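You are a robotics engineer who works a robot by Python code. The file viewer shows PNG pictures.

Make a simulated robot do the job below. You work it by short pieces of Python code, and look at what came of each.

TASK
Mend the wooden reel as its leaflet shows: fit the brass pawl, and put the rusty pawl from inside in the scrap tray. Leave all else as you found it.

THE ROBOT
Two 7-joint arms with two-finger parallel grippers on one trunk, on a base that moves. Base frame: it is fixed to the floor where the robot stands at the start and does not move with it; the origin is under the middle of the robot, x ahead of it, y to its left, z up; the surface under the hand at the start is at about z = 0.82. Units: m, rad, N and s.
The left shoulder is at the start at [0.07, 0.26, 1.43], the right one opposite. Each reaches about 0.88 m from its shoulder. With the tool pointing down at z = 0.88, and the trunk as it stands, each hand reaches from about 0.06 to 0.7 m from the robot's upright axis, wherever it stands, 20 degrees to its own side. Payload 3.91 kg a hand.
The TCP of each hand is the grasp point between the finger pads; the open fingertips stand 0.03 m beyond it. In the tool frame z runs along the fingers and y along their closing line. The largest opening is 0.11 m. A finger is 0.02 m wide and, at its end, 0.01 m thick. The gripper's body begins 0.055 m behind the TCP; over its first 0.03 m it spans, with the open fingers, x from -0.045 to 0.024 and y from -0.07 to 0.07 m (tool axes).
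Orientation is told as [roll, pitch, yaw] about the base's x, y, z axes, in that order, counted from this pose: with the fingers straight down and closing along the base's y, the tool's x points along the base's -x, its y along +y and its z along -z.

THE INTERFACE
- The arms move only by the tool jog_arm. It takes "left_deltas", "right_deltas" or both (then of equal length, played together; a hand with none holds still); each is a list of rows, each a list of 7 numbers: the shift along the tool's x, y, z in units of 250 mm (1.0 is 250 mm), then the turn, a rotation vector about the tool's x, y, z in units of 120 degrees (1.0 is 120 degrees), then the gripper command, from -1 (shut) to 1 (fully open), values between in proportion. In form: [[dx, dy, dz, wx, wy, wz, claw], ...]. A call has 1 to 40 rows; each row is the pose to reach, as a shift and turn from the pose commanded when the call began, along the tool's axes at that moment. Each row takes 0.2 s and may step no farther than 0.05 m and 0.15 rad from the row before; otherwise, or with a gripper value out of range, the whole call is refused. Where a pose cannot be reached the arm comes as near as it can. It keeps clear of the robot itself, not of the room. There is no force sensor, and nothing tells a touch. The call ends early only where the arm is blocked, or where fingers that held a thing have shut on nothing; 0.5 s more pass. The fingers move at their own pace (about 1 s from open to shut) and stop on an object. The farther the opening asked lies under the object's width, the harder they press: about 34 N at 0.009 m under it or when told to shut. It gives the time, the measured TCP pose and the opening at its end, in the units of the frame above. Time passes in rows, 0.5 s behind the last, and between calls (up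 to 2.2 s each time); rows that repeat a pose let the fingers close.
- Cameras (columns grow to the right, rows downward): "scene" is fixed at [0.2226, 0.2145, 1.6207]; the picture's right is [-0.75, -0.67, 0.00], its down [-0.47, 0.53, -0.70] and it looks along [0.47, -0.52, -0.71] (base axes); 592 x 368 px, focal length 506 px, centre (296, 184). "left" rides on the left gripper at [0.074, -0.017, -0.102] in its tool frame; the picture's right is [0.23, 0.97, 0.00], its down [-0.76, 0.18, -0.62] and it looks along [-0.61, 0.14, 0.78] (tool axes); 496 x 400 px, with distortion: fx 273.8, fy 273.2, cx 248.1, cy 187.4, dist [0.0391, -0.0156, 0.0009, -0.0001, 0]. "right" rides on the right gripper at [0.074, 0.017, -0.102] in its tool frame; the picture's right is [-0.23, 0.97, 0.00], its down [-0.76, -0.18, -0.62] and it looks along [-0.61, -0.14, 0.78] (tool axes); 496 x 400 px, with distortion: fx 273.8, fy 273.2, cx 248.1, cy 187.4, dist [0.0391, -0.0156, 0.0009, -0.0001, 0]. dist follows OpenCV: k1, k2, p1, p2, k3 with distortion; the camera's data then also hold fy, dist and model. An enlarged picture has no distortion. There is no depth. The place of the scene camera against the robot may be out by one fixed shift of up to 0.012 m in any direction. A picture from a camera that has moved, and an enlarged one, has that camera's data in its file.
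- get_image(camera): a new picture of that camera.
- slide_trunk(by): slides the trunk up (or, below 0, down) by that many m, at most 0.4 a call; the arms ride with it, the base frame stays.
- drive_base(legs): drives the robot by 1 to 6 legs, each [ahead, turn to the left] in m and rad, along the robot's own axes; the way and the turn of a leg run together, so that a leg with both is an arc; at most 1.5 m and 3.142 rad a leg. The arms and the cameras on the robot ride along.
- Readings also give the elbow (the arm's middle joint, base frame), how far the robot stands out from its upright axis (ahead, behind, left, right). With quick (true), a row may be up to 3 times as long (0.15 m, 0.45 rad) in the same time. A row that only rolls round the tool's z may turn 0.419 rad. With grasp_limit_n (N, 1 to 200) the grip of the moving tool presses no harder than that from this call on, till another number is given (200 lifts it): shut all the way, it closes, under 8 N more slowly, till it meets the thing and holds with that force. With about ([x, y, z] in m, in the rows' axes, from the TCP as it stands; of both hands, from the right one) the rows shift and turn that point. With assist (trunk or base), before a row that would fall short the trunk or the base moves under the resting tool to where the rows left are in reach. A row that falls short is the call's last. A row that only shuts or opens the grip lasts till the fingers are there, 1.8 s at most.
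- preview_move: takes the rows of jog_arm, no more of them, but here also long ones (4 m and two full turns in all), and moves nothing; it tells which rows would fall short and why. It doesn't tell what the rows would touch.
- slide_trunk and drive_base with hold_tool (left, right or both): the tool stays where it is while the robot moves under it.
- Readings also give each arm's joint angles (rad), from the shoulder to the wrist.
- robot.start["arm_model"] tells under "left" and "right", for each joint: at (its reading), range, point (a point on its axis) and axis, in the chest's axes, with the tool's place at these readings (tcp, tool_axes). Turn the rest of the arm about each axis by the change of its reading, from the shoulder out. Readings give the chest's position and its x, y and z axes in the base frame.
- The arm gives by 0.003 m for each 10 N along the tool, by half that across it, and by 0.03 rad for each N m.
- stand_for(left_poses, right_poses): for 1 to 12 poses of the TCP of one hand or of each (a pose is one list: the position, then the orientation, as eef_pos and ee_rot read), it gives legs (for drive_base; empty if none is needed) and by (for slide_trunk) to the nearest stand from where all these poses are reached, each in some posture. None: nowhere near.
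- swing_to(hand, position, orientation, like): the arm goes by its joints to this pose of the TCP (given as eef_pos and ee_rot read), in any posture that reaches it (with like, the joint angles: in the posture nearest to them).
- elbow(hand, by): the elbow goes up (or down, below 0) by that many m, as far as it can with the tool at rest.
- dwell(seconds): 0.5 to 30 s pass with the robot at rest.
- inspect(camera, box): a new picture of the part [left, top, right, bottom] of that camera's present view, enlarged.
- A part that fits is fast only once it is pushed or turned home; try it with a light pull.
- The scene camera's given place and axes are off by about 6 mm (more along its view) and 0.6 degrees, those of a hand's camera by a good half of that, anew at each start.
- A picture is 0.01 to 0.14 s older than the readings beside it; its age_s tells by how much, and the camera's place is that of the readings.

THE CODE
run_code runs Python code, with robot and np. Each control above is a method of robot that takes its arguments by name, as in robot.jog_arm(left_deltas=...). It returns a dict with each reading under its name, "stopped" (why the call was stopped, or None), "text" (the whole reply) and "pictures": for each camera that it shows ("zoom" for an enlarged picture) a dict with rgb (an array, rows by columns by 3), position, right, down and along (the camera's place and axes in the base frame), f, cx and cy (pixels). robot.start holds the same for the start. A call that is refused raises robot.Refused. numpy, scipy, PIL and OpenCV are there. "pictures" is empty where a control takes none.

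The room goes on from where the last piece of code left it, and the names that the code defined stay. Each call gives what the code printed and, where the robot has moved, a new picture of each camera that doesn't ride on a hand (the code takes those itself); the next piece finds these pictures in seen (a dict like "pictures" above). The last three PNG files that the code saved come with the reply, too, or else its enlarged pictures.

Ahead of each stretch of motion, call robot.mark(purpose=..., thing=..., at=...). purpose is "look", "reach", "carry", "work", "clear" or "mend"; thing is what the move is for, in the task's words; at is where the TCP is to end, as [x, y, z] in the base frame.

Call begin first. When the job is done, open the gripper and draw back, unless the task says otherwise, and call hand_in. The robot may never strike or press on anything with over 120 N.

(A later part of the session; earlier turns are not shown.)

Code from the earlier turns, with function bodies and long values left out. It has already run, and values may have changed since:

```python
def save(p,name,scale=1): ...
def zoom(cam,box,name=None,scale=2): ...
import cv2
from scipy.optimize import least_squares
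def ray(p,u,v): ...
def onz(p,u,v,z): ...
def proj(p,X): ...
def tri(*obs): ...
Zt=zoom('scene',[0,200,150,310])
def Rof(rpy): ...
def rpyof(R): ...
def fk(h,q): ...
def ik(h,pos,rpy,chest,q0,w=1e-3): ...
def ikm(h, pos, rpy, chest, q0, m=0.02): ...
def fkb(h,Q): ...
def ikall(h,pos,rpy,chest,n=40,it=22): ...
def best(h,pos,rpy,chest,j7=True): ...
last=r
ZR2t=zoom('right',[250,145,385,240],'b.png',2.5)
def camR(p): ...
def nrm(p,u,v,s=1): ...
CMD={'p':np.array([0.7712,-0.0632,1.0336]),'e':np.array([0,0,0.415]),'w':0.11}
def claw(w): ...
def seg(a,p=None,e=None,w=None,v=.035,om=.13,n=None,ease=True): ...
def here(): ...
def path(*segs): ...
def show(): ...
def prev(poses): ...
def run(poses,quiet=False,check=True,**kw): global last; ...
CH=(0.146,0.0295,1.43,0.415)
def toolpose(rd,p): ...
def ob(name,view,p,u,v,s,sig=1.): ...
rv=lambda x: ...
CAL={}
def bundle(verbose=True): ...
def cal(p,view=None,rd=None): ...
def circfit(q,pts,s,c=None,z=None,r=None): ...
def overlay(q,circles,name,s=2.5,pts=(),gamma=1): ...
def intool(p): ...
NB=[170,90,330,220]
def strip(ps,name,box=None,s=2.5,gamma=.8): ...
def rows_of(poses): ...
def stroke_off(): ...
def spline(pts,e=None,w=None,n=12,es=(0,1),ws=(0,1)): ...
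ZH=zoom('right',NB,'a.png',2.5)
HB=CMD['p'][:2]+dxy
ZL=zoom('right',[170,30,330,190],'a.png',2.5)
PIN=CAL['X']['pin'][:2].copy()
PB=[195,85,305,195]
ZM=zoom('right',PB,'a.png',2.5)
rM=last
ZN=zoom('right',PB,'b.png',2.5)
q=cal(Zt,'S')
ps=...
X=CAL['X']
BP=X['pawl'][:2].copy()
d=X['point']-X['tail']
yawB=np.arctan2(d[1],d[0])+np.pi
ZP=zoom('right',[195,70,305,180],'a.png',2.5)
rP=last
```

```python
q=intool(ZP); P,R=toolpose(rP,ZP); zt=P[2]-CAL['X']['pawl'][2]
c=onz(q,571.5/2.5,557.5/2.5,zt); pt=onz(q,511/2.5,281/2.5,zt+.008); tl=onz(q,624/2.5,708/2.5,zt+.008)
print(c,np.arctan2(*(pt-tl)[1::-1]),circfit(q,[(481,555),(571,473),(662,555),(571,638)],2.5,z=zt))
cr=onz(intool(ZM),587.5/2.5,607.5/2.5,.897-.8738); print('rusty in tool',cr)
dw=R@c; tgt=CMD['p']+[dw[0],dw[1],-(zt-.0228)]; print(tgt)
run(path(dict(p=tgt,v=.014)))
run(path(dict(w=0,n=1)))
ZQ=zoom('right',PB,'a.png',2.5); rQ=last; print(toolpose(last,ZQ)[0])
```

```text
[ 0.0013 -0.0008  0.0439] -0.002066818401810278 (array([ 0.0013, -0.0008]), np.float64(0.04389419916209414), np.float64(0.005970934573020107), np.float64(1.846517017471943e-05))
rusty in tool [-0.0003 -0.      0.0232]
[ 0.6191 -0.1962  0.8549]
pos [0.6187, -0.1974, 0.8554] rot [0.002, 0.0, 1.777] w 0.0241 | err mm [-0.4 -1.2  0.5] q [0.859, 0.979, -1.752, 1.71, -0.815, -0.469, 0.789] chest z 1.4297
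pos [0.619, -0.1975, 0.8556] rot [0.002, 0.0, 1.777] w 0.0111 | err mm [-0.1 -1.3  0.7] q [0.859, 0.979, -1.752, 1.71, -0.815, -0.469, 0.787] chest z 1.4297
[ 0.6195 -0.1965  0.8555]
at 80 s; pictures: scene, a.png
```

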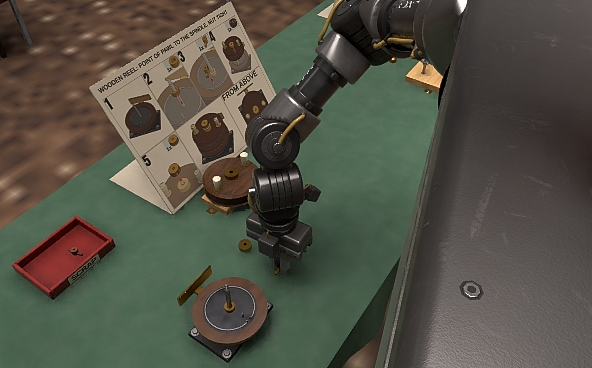

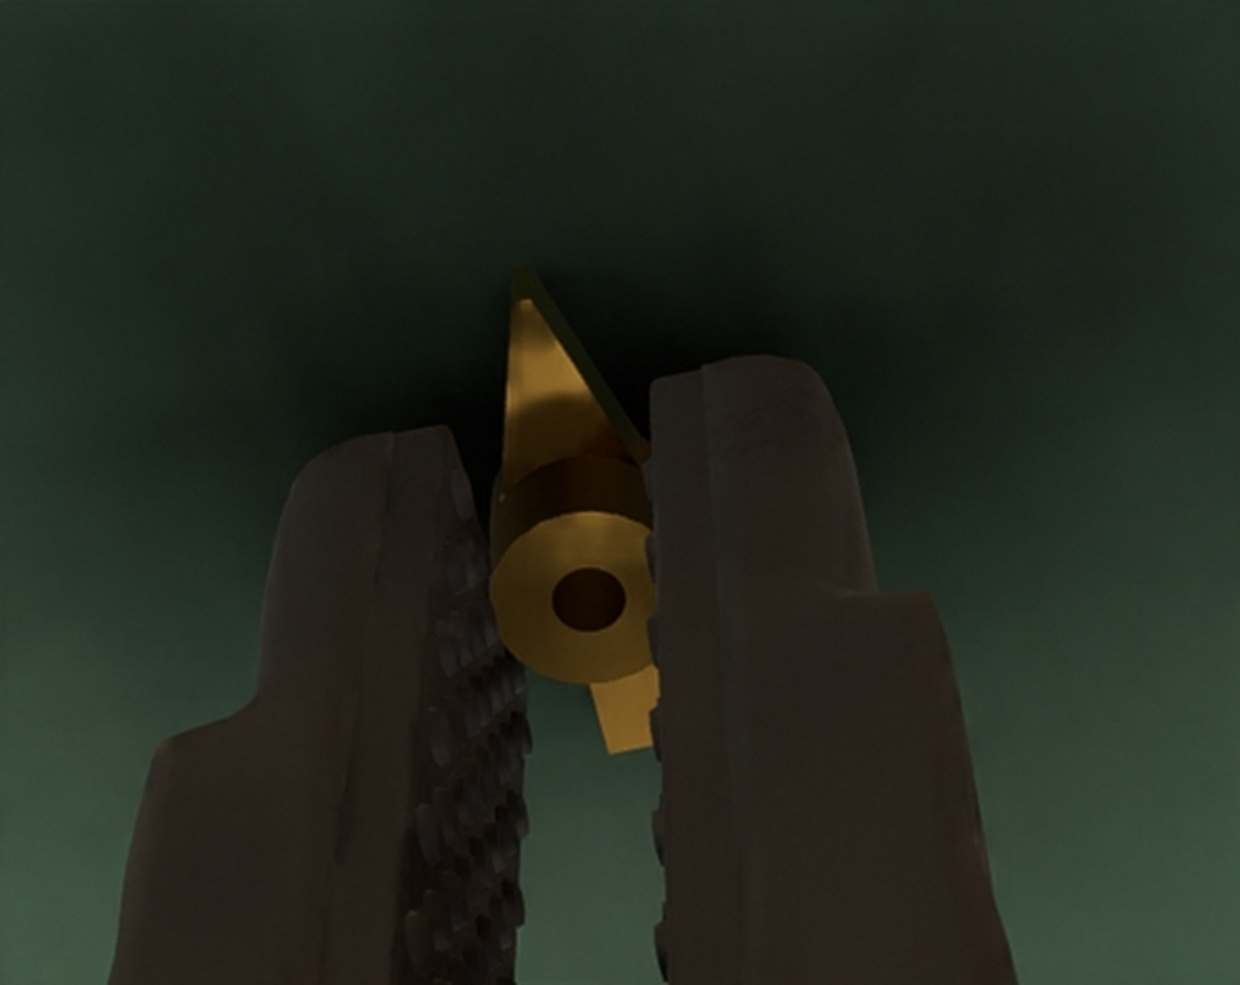

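```python
robot.mark(purpose='carry',thing='brass pawl',at=[*PIN,0.8975])
run(spline([[BP[0]-.002,BP[1]+.002,.90],[.590,-.135,.93],[PIN[0]+.001,PIN[1]-.012,.927],[*PIN,.914]],e=[0,0,3.28],n=15,es=(.1,.85)))
ZS=zoom('right',PB,'a.png',2.5); rS=last; print(toolpose(last,ZS)[0])
ZSs=zoom('scene',[205,270,280,335],'b.png',2)
ZSw=zoom('right',[140,0,350,200],'c.png',2.5)
```

```text
pos [0.5782, -0.0631, 0.9142] rot [-0.001, -0.003, -3.007] w 0.011 | err mm [ 0.1 -0.9  0.2] q [1.087, 0.684, -1.878, 1.929, -1.098, -0.555, -0.126] chest z 1.4299
[ 0.5781 -0.0621  0.9146]
at 84 s; pictures: scene, a.png, b.png, c.png
```

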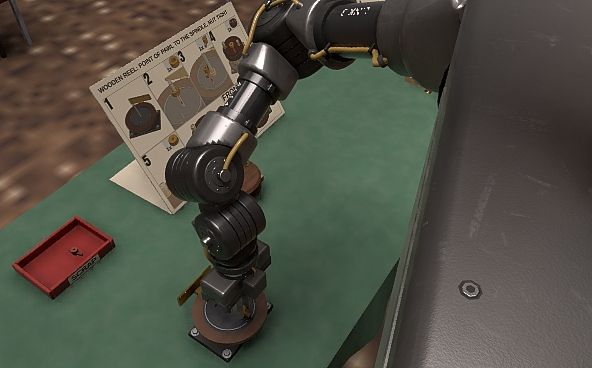

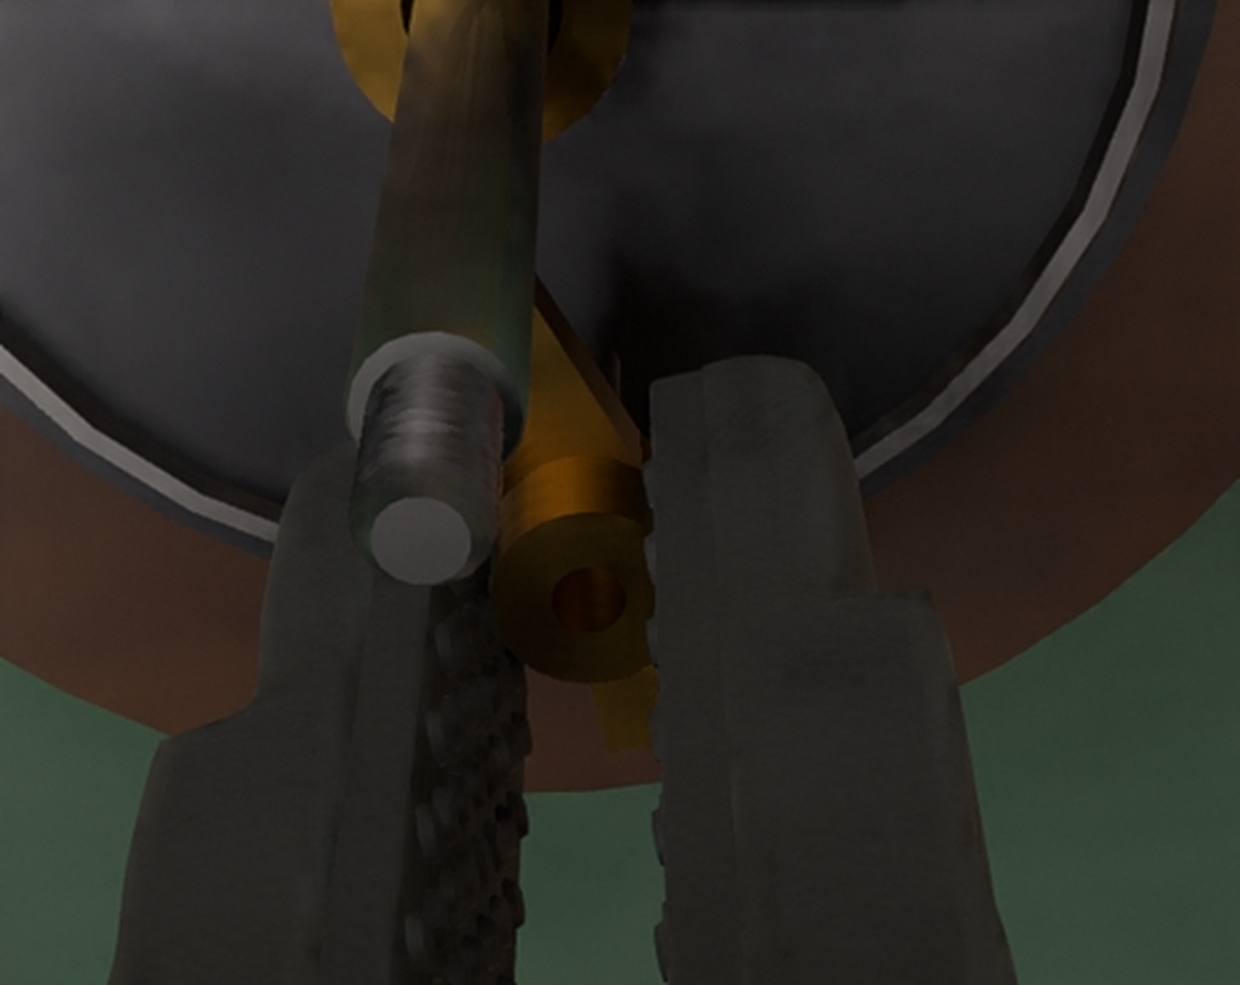

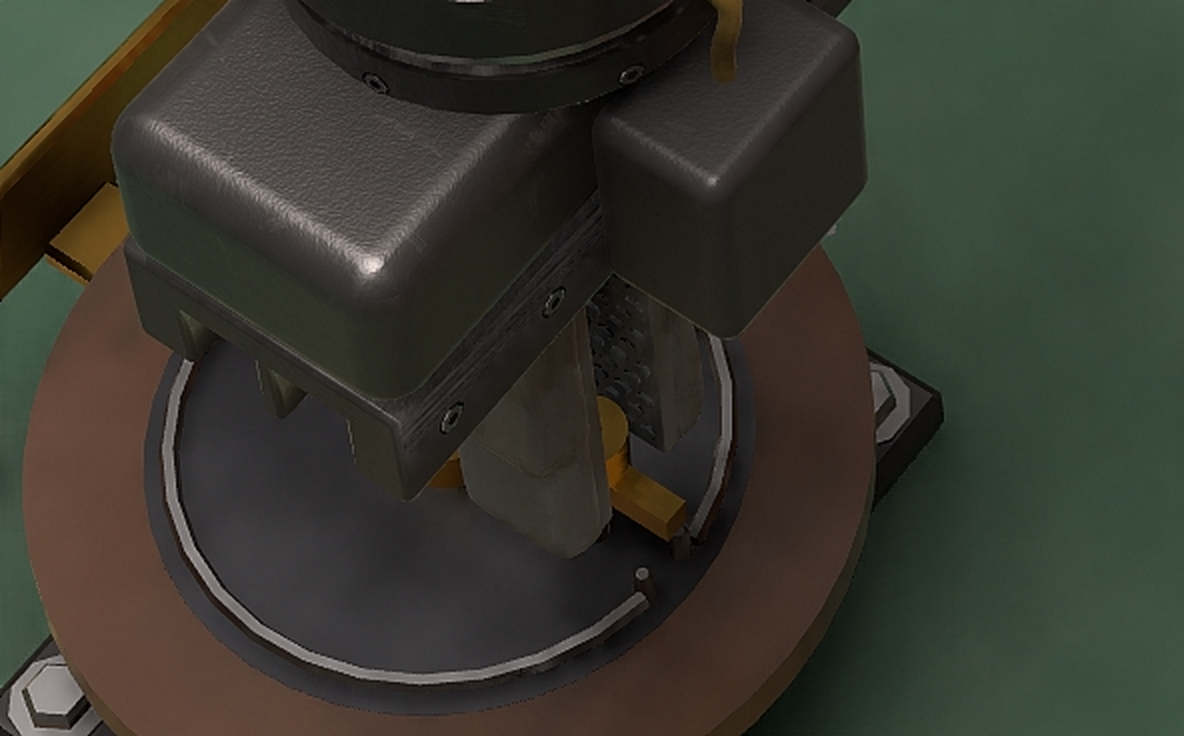

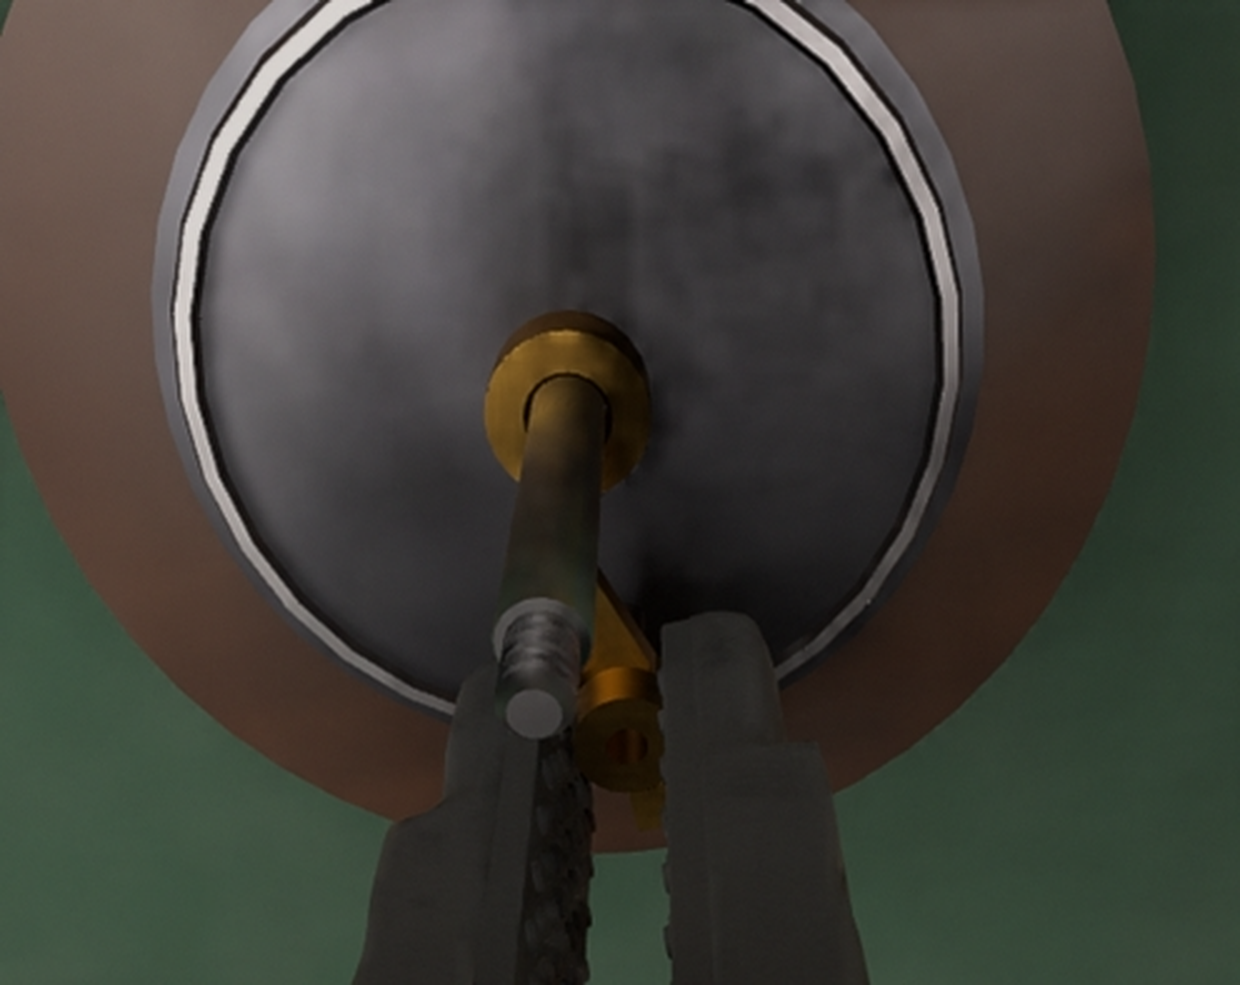

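```python
def locate(rd,p0,pts=(),circs=()):
    P0,R0_=toolpose(rd,p0)
    def pose(x): return P0+x[:3],rv(x[3:6])@R0_
    def cq(p,x):
        P,R=pose(x); Rc=R@CAL['Rc']; q=dict(p); q.update(position=P+R@CAL['c'],right=Rc[:,0],down=Rc[:,1],along=Rc[:,2]); return q
    def f(x):
        res=list(x[:3]/.0005)+list(x[3:6]/.001)
        for p,X,u,v,s in pts: res+=list((proj(cq(p,x),X)[0]*s-[u+.5,v+.5])/1.5)
        for p,c,r,uv,s in circs:
            q=cq(p,x); res+=[(np.linalg.norm(onz(q,(u+.5)/s,(v+.5)/s,c[2])-c)-r)/.0002 for u,v in uv]
        return res
    so=least_squares(f,np.zeros(6),x_scale=.001); return (*pose(so.x),so.fun)
X=CAL['X']; AX=X['tip'][:2].copy()
qL=cal(ZL,'vL')
pc=circfit(qL,[(23,180),(1026,230),(520,722),(200,600),(940,500),(50,20),(985,20)],2.5,z=.8618); print(pc)
bc=circfit(qL,[(423,315),(525,216),(626,315),(455,393),(590,398)],2.5,z=.8695); print(bc)
P,R,res=locate(rS,ZS,[(ZS,X['tip'],421,541.5,2.5)],[(ZSw,np.r_[pc[0],pc[1]],pc[2],[(152,300),(985,330)],2.5),(ZSw,np.r_[bc[0],bc[1]],bc[2],[(484,410),(568,330),(651,412),(617,485)],2.5)])
print(P,rpyof(R),res.round(1))
hb=onz(intool(ZS),589.5/2.5,600.5/2.5,.0240); print(hb); hb[2]+=.012
off=(P+R@hb-X['pin']); print('hole bottom - pin',off*1e3)
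P,R,res=locate(rM,ZM,[(ZM,X['tip'],394,824,2.5),(ZM,X['pin'],584,596,2.5),(ZM,X['postL'],564,728,2.5)]); print(P,res.round(1),(P+R@cr-X['pin'])*1e3)
P,R,res=locate(rQ,ZQ,[(ZQ,X['pawl'],589,600,2.5)]); print(P, R.T@(X['pawl']-P))
```

```text
(array([ 0.6053, -0.058 ]), 0.8618, np.float64(0.04558298909793668), np.float64(0.0006035628075832453))
(array([ 0.6055, -0.0582]), 0.8695, np.float64(0.009011255527703843), np.float64(7.727330931869836e-05))
[ 0.5774 -0.0618  0.9145] [-0.0013 -0.0019 -3.0048] [-1.4  0.6 -0.1  0.6 -0.   0.   0.3  0.1 -0.4  1.5 -0.1 -0.1 -0.5 -0.3]
[-0.0004  0.0001  0.024 ]
hole bottom - pin [-1.1887  0.2185  5.5674]
[ 0.5781 -0.0622  0.8968] [-0.4 -1.5  0.1  0.   0.1 -0.   0.1 -0.  -0.2 -0.1  0.3  0.2] [-0.38   -0.1607  0.6725]
[ 0.6184 -0.1957  0.856 ] [-0.0007  0.0001  0.0245]
at 84 s; pictures: none, as the robot has not moved
```

```python
def findtip(p,rd,s=2.5):
    # centre of the flat grey end of the spindle
    q=cal(p,rd=rd); u,v=proj(q,CAL['X']['tip'])[0]; g=cv2.GaussianBlur(p['rgb'][...,2].astype(np.float32),(0,0),.8)
    ref=np.median(g[int(v)-3:int(v)+4,int(u)-3:int(u)+4]); m=(np.abs(g-ref)<.2*ref).astype(np.uint8)
    m=cv2.morphologyEx(m,cv2.MORPH_OPEN,cv2.getStructuringElement(cv2.MORPH_ELLIPSE,(15,15)))
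    n,lab,st,ce=cv2.connectedComponentsWithStats(m); k=lab[int(v),int(u)]
    return (ce[k]+.5)*s-.5,st[k]
print(findtip(ZS,rS))
run(path(dict(p=CMD['p']+[.0010,-.0003,-.0038],n=1)))
ZT=zoom('right',PB,'a.png',2.5); rT=last; (u,v),st=findtip(ZT,rT); print(u,v,st)
P,R,res=locate(rT,ZT,[(ZT,X['tip'],u,v,2.5)]); print(P,res.round(1),'hole bottom - pin',(P+R@hb-X['pin'])*1e3)
ZTs=zoom('scene',[205,270,280,335],'b.png',2)
```

```text
(array([420.0139, 539.7336]), array([ 148,  199,   40,   35, 1097], dtype=int32))
pos [0.5803, -0.0639, 0.9088] rot [-0.002, -0.003, -3.007] w 0.011 | err mm [ 1.2 -1.4 -1.4] q [1.08, 0.684, -1.878, 1.913, -1.084, -0.555, -0.143] chest z 1.4299
413.7399825783972 627.4311846689895 [ 145  233   41   36 1148]
[ 0.5789 -0.0621  0.9107] [-1.9  1.2  1.4 -0.  -0.2  0.1 -0.1  0.3] hole bottom - pin [ 0.3468 -0.0572  1.7366]
at 85 s; pictures: scene, a.png, b.png
```

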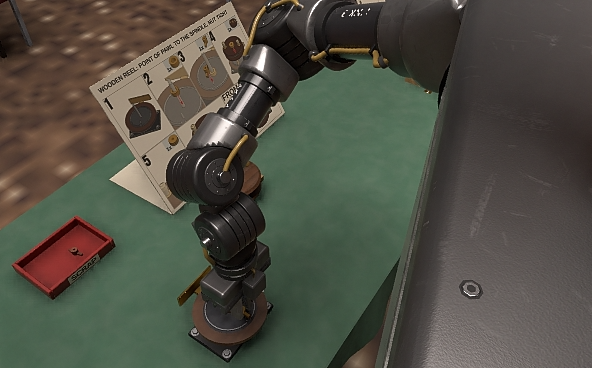

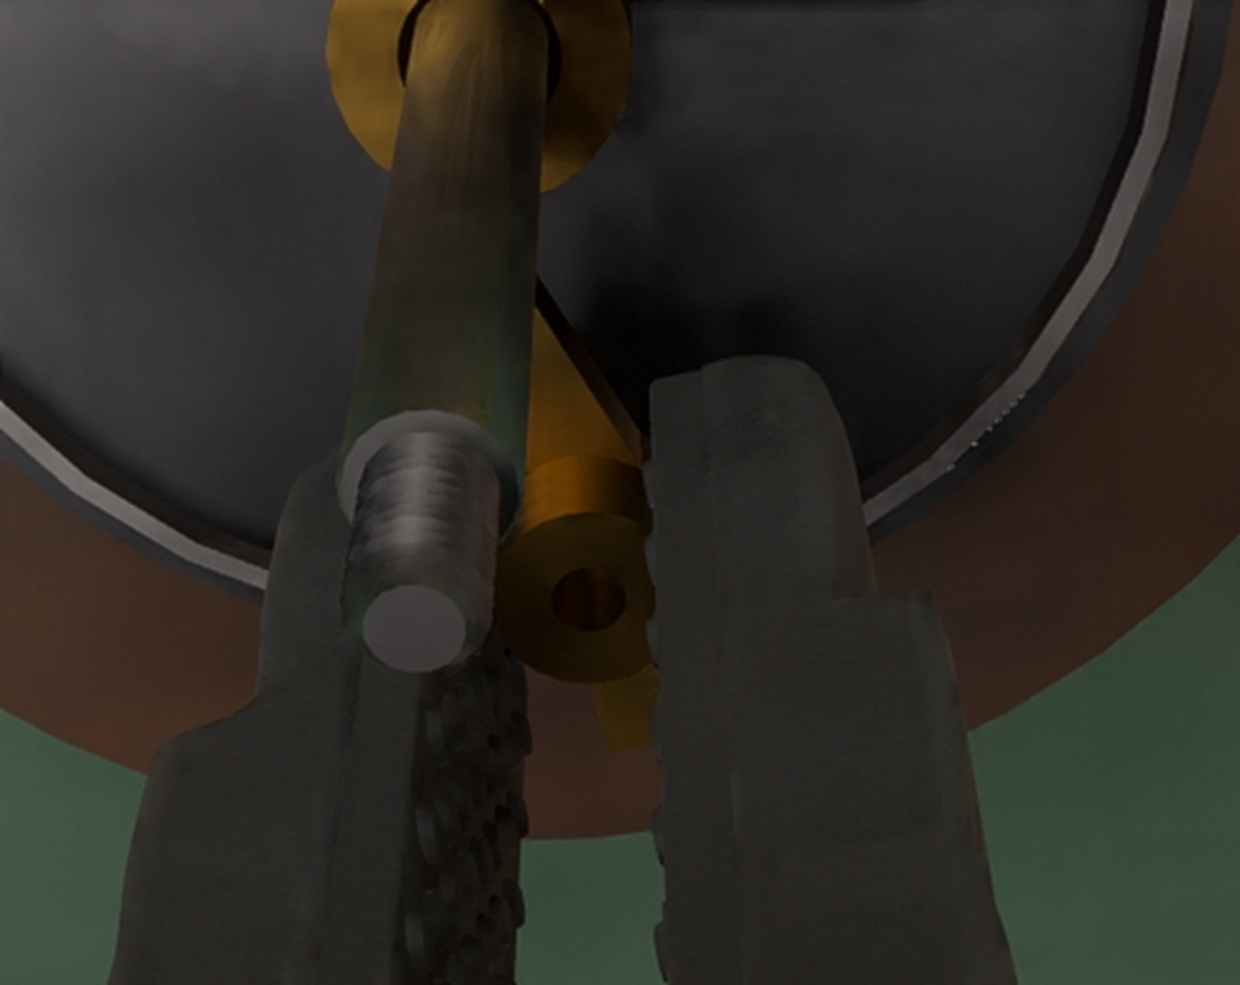

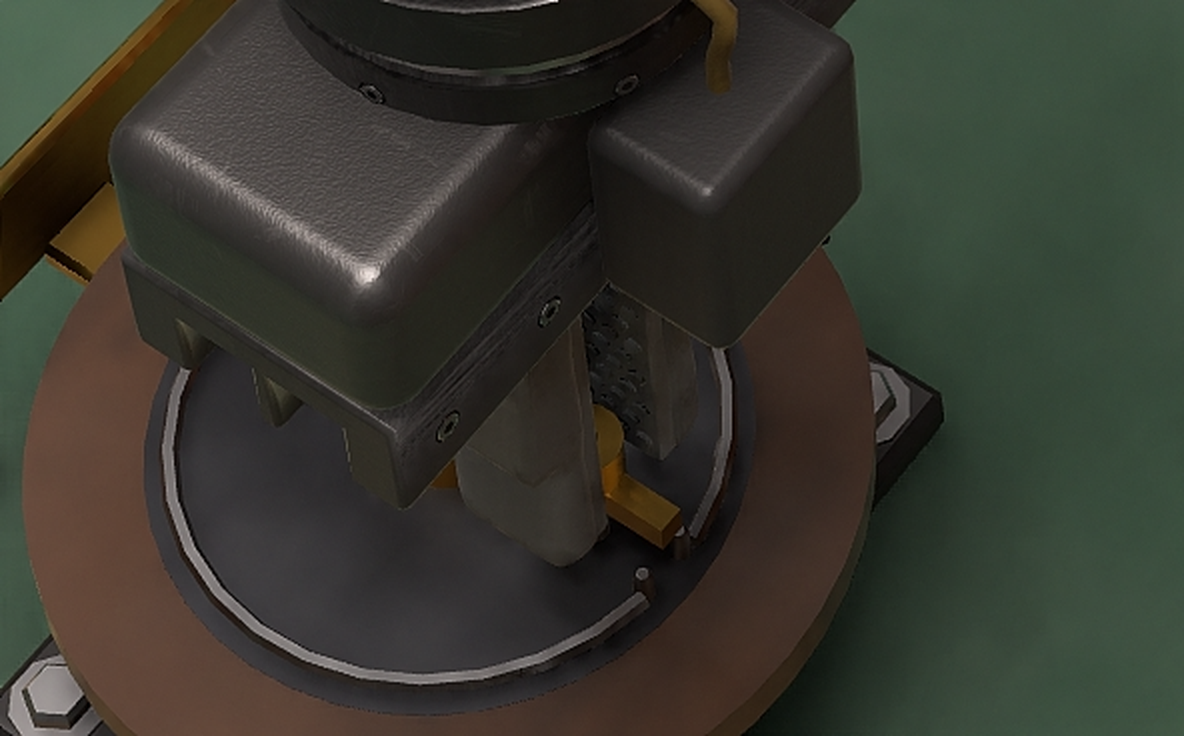

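```python
robot.mark(purpose='work',thing='fit the brass pawl',at=[*PIN,0.8975])
xy=CMD['p'][:2]+[-.0003,0]
run(path(dict(p=[*xy,.9045],n=2)))
assert last['right_eef_pos'][2]<.9066
run(path(dict(p=[*xy,.8962],n=3)))
ZU=zoom('right',PB,'a.png',2.5); rU=last; (u,v),st=findtip(ZU,rU); print(u,v,st)
P,R,res=locate(rU,ZU,[(ZU,X['tip'],u,v,2.5)]); print(P,res.round(1),'hole bottom',(P+R@hb))
ZUs=zoom('scene',[205,270,280,335],'b.png',2)
```

```text
pos [0.5792, -0.0628, 0.9058] rot [-0.001, -0.003, -3.007] w 0.011 | err mm [ 0.4 -0.3  1.3] q [1.07, 0.682, -1.878, 1.899, -1.072, -0.559, -0.161] chest z 1.4299
pos [0.5795, -0.0621, 0.8972] rot [-0.001, -0.003, -3.007] w 0.011 | err mm [0.7 0.4 1. ] q [1.054, 0.677, -1.88, 1.873, -1.052, -0.562, -0.183] chest z 1.43
386.6446015424164 800.1535989717224 [ 127  291   52   55 1945]
[ 0.5777 -0.0621  0.8977] [-1.8  0.8  1.4 -0.  -0.2  0.1 -0.1  0.2] hole bottom [ 0.5772 -0.0622  0.8617]
at 86 s; pictures: scene, a.png, b.png
```

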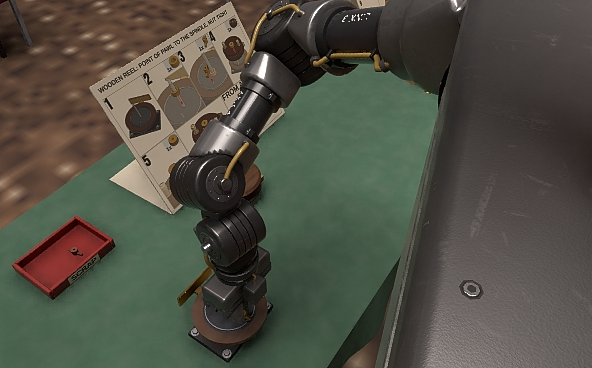

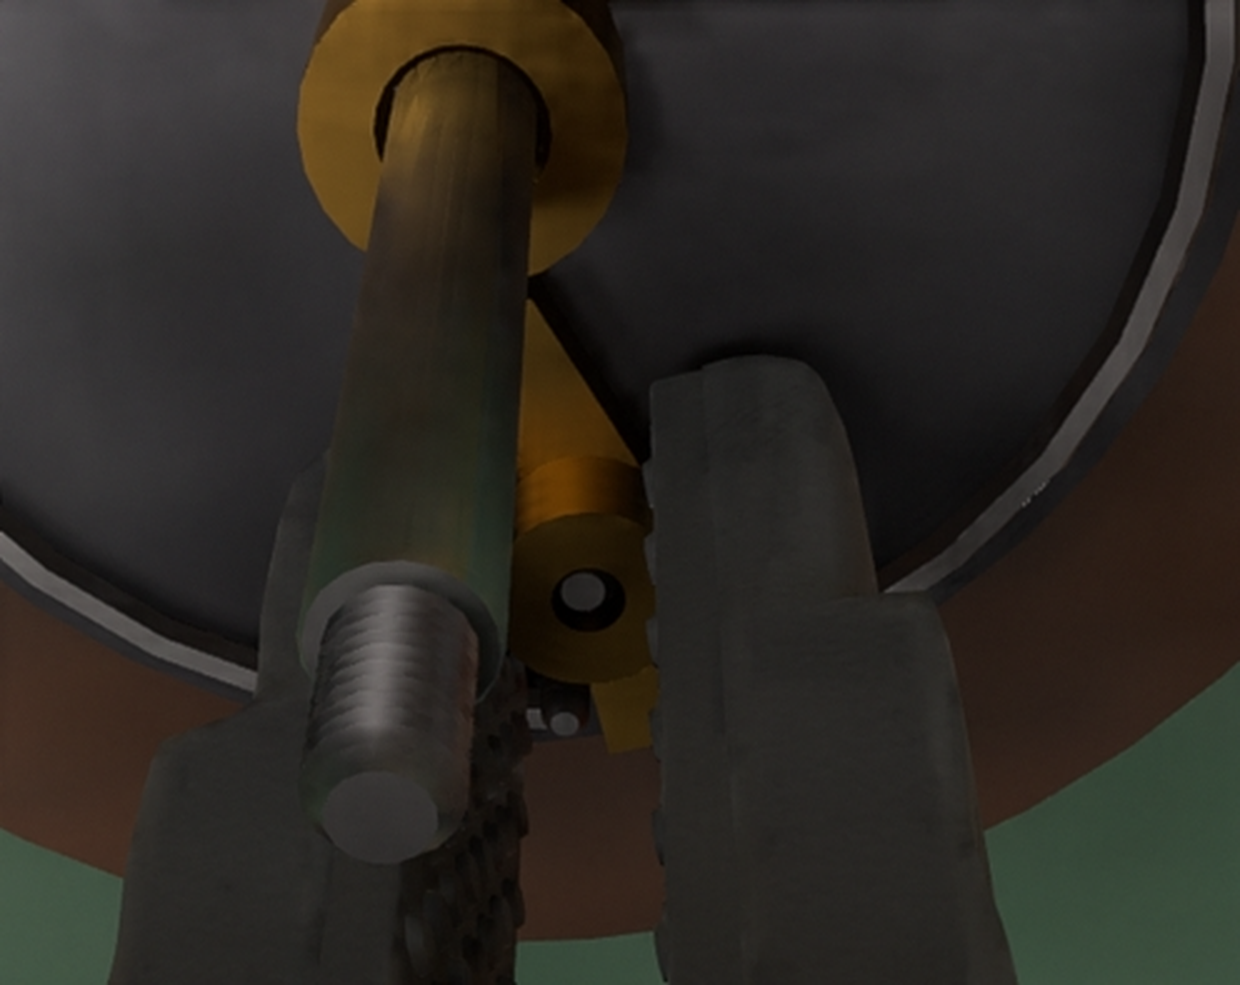

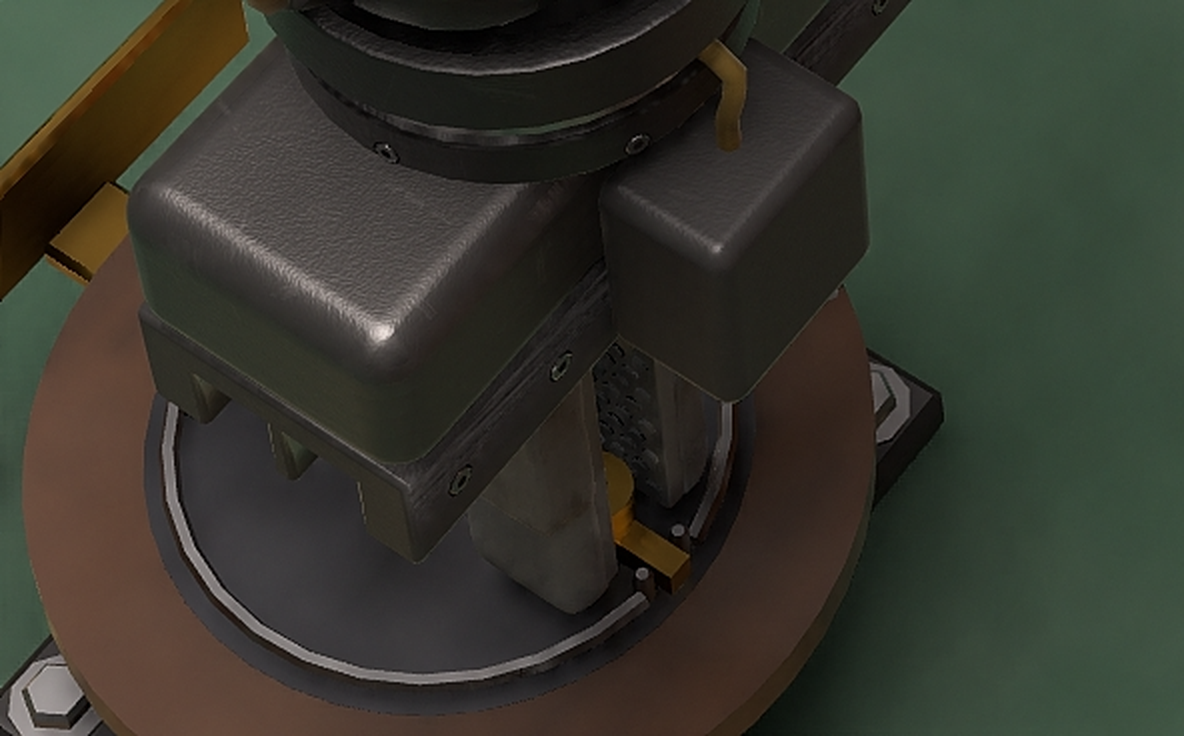

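```python
run(path(dict(p=[*xy,.8945],n=1)))
robot.mark(purpose='clear',thing='brass pawl',at=[*PIN,0.97])
run(path(dict(p=[*xy,.8975],w=.022,n=2)))
zoom('right',PB,'a.png',2)
robot.mark(purpose='reach',thing='spool of the wooden reel',at=[*HB,0.8995])
run(spline([[*xy,.93],[PIN[0]+.003,PIN[1]-.015,.978],[.72,-.19,.98],[HB[0]-.004,HB[1]+.003,.955],[*HB,.925]],e=[0,0,1.71],w=.042,n=19,es=(.25,.88),ws=(.35,.7)))
ZV=zoom('right',[170,60,330,200],'b.png',2.5); rV=last; print(toolpose(last,ZV)[0])
Z12=zoom('scene',[205,280,270,335],'c.png',2.5)
```

```text
pos [0.5794, -0.0621, 0.8971] rot [-0.001, -0.003, -3.007] w 0.011 | err mm [0.6 0.4 2.6] q [1.054, 0.677, -1.88, 1.873, -1.052, -0.562, -0.183] chest z 1.4305
pos [0.5782, -0.062, 0.8985] rot [-0.001, -0.001, -3.007] w 0.0216 | err mm [-0.6  0.5  1. ] q [1.056, 0.677, -1.878, 1.876, -1.056, -0.564, -0.178] chest z 1.4304
pos [0.8395, -0.2768, 0.9254] rot [0.001, 0.001, 1.712] w 0.0408 | err mm [1.7 0.8 0.4] q [1.138, 0.873, -1.728, 0.906, -1.014, 0.072, 0.351] chest z 1.4292
[ 0.8389 -0.2764  0.9249]
at 92 s; pictures: scene, a.png, b.png, c.png
```

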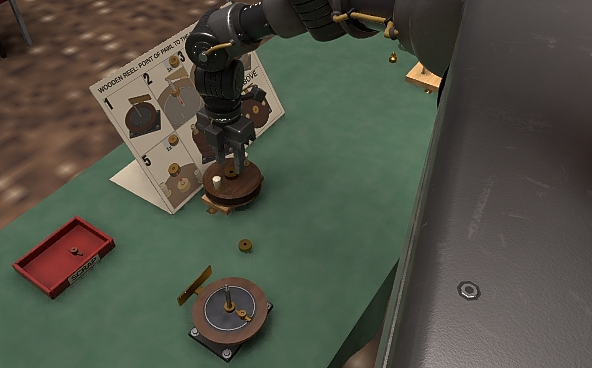

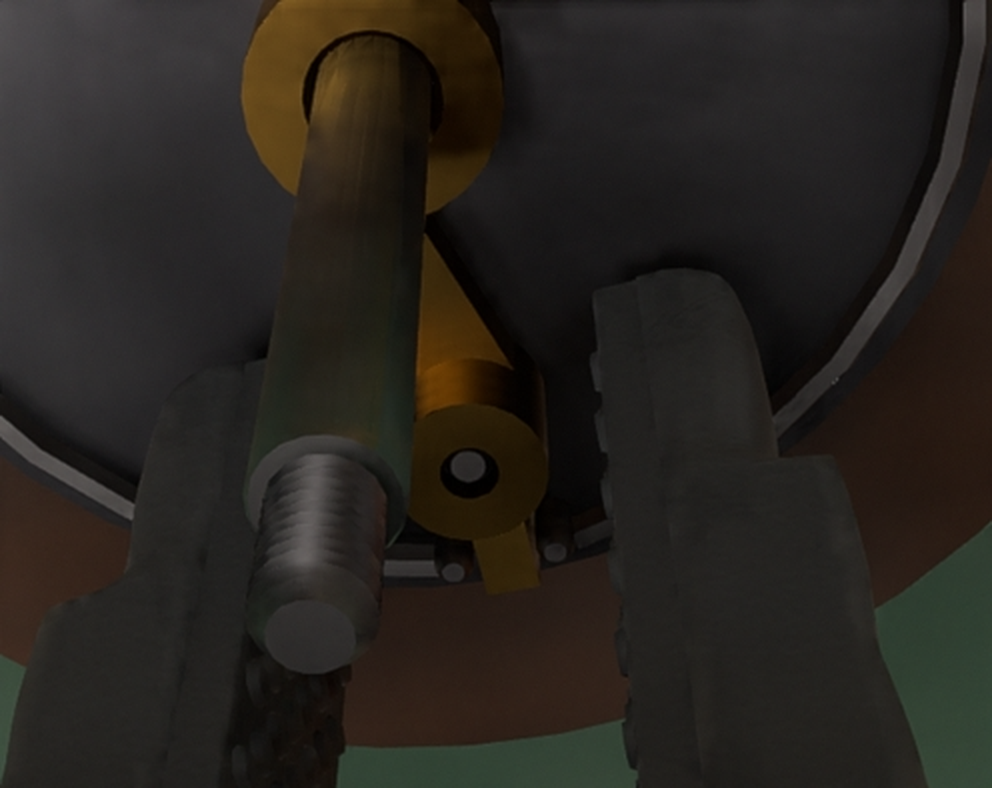

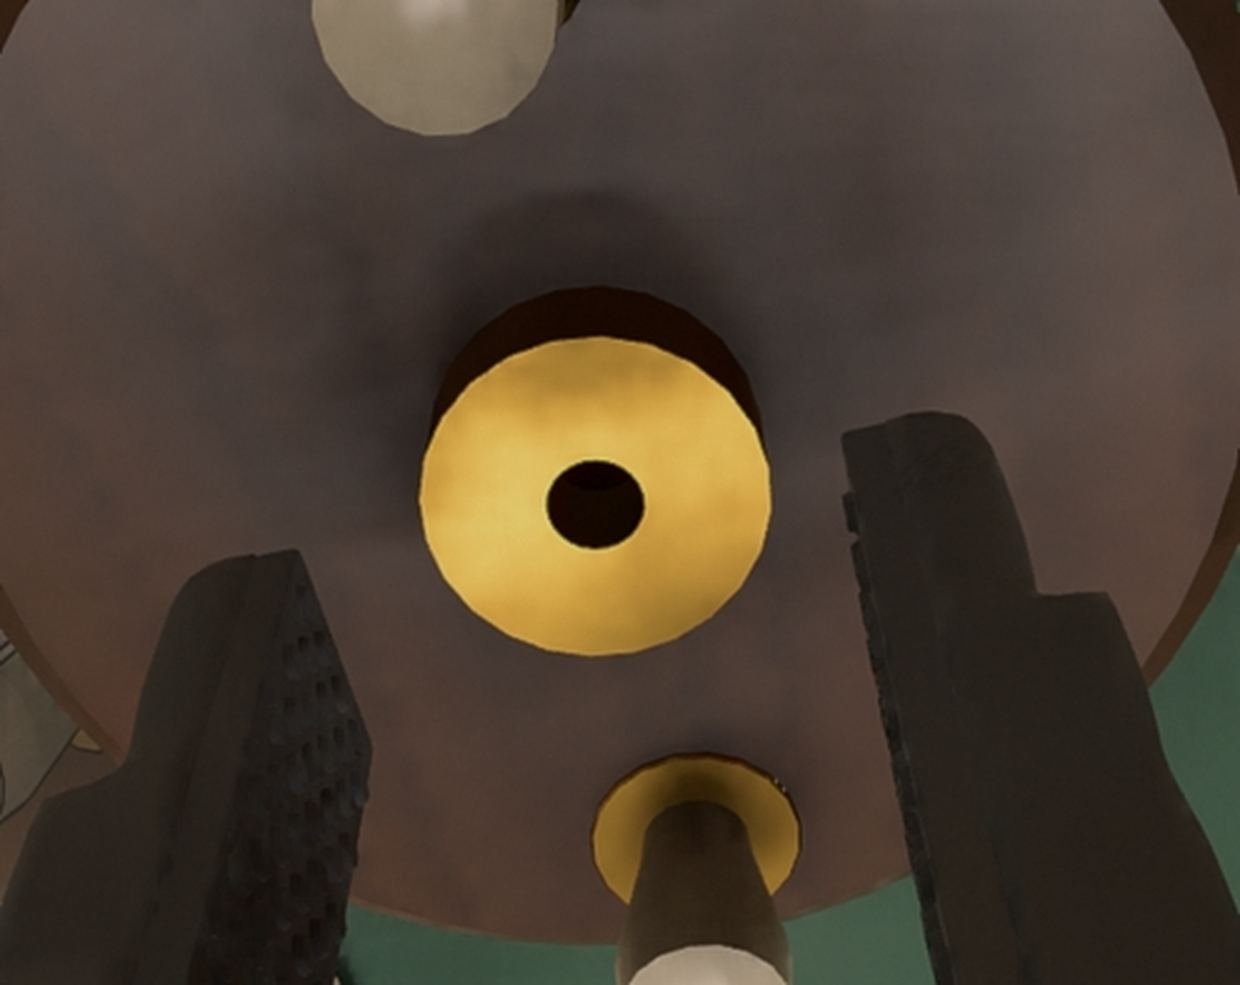

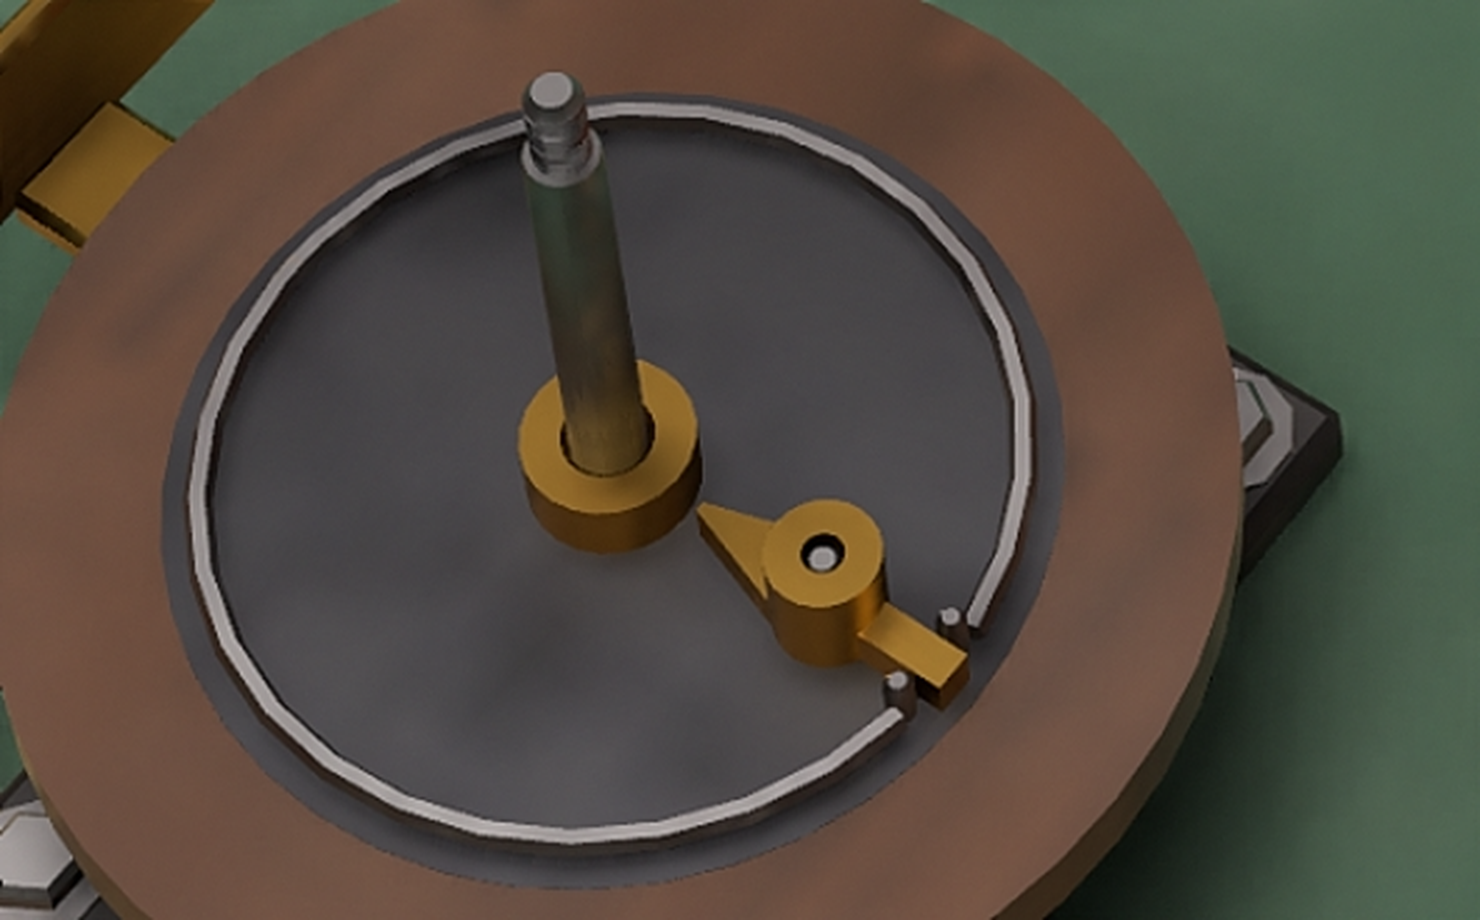

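```python
P,R=toolpose(rV,ZV); cf=circfit(intool(ZV),[(420,497),(596,336),(770,497),(596,656)],2.5,z=.047); print(cf)
ref=onz(intool(ZH),591/2.5,490/2.5,.0208); print('ref',ref)
c=onz(intool(ZV),596/2.5,505/2.5,P[2]-.8992+.0208); dw=R@(c-ref); print(c,dw)
tgt=CMD['p']+dw+[0,0,.0003]
run(path(dict(p=tgt,v=.016)))
run(path(dict(w=0,n=1)))
ZW=zoom('right',NB,'a.png',2.5); rW=last; print(toolpose(last,ZW)[0])
assert .028<last['right_width']<.031
robot.mark(purpose='carry',thing='spool of the wooden reel',at=[*AX,0.9415])
run(spline([[tgt[0],tgt[1],.92],[tgt[0]-.015,tgt[1]+.008,.97],[.73,-.175,1.02],[AX[0]+.012,AX[1]-.011,1.022],[*AX,1.011]],n=16))
ZX=zoom('right',NB,'b.png',2.5); rX=last; print(toolpose(last,ZX)[0])
ZXs=zoom('scene',[160,205,290,365],'c.png',2.5)
```

```text
(array([-0.0003, -0.    ]), 0.047, np.float64(0.014974445980018203), np.float64(5.361394039954913e-05))
ref [ 0.     -0.      0.0208]
[-0.      0.0001  0.0465] [-0.0001  0.     -0.0257]
pos [0.8399, -0.2777, 0.8986] rot [0.001, 0.002, 1.712] w 0.0408 | err mm [ 2.2 -0.1 -1. ] q [1.091, 0.819, -1.738, 0.801, -0.967, 0.106, 0.318] chest z 1.4292
pos [0.8383, -0.2765, 0.9003] rot [0.001, 0.002, 1.712] w 0.0297 | err mm [0.6 1.1 0.7] q [1.091, 0.819, -1.738, 0.801, -0.969, 0.108, 0.318] chest z 1.4292
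[ 0.8383 -0.2768  0.9002]
pos [0.606, -0.0583, 1.0121] rot [0.001, 0.002, 1.712] w 0.0297 | err mm [ 0.4 -0.   1.1] q [1.381, 0.707, -1.937, 2.114, -1.216, -0.372, 1.639] chest z 1.431
[ 0.6054 -0.0574  1.0116]
at 97 s; pictures: scene, a.png, b.png, c.png
```

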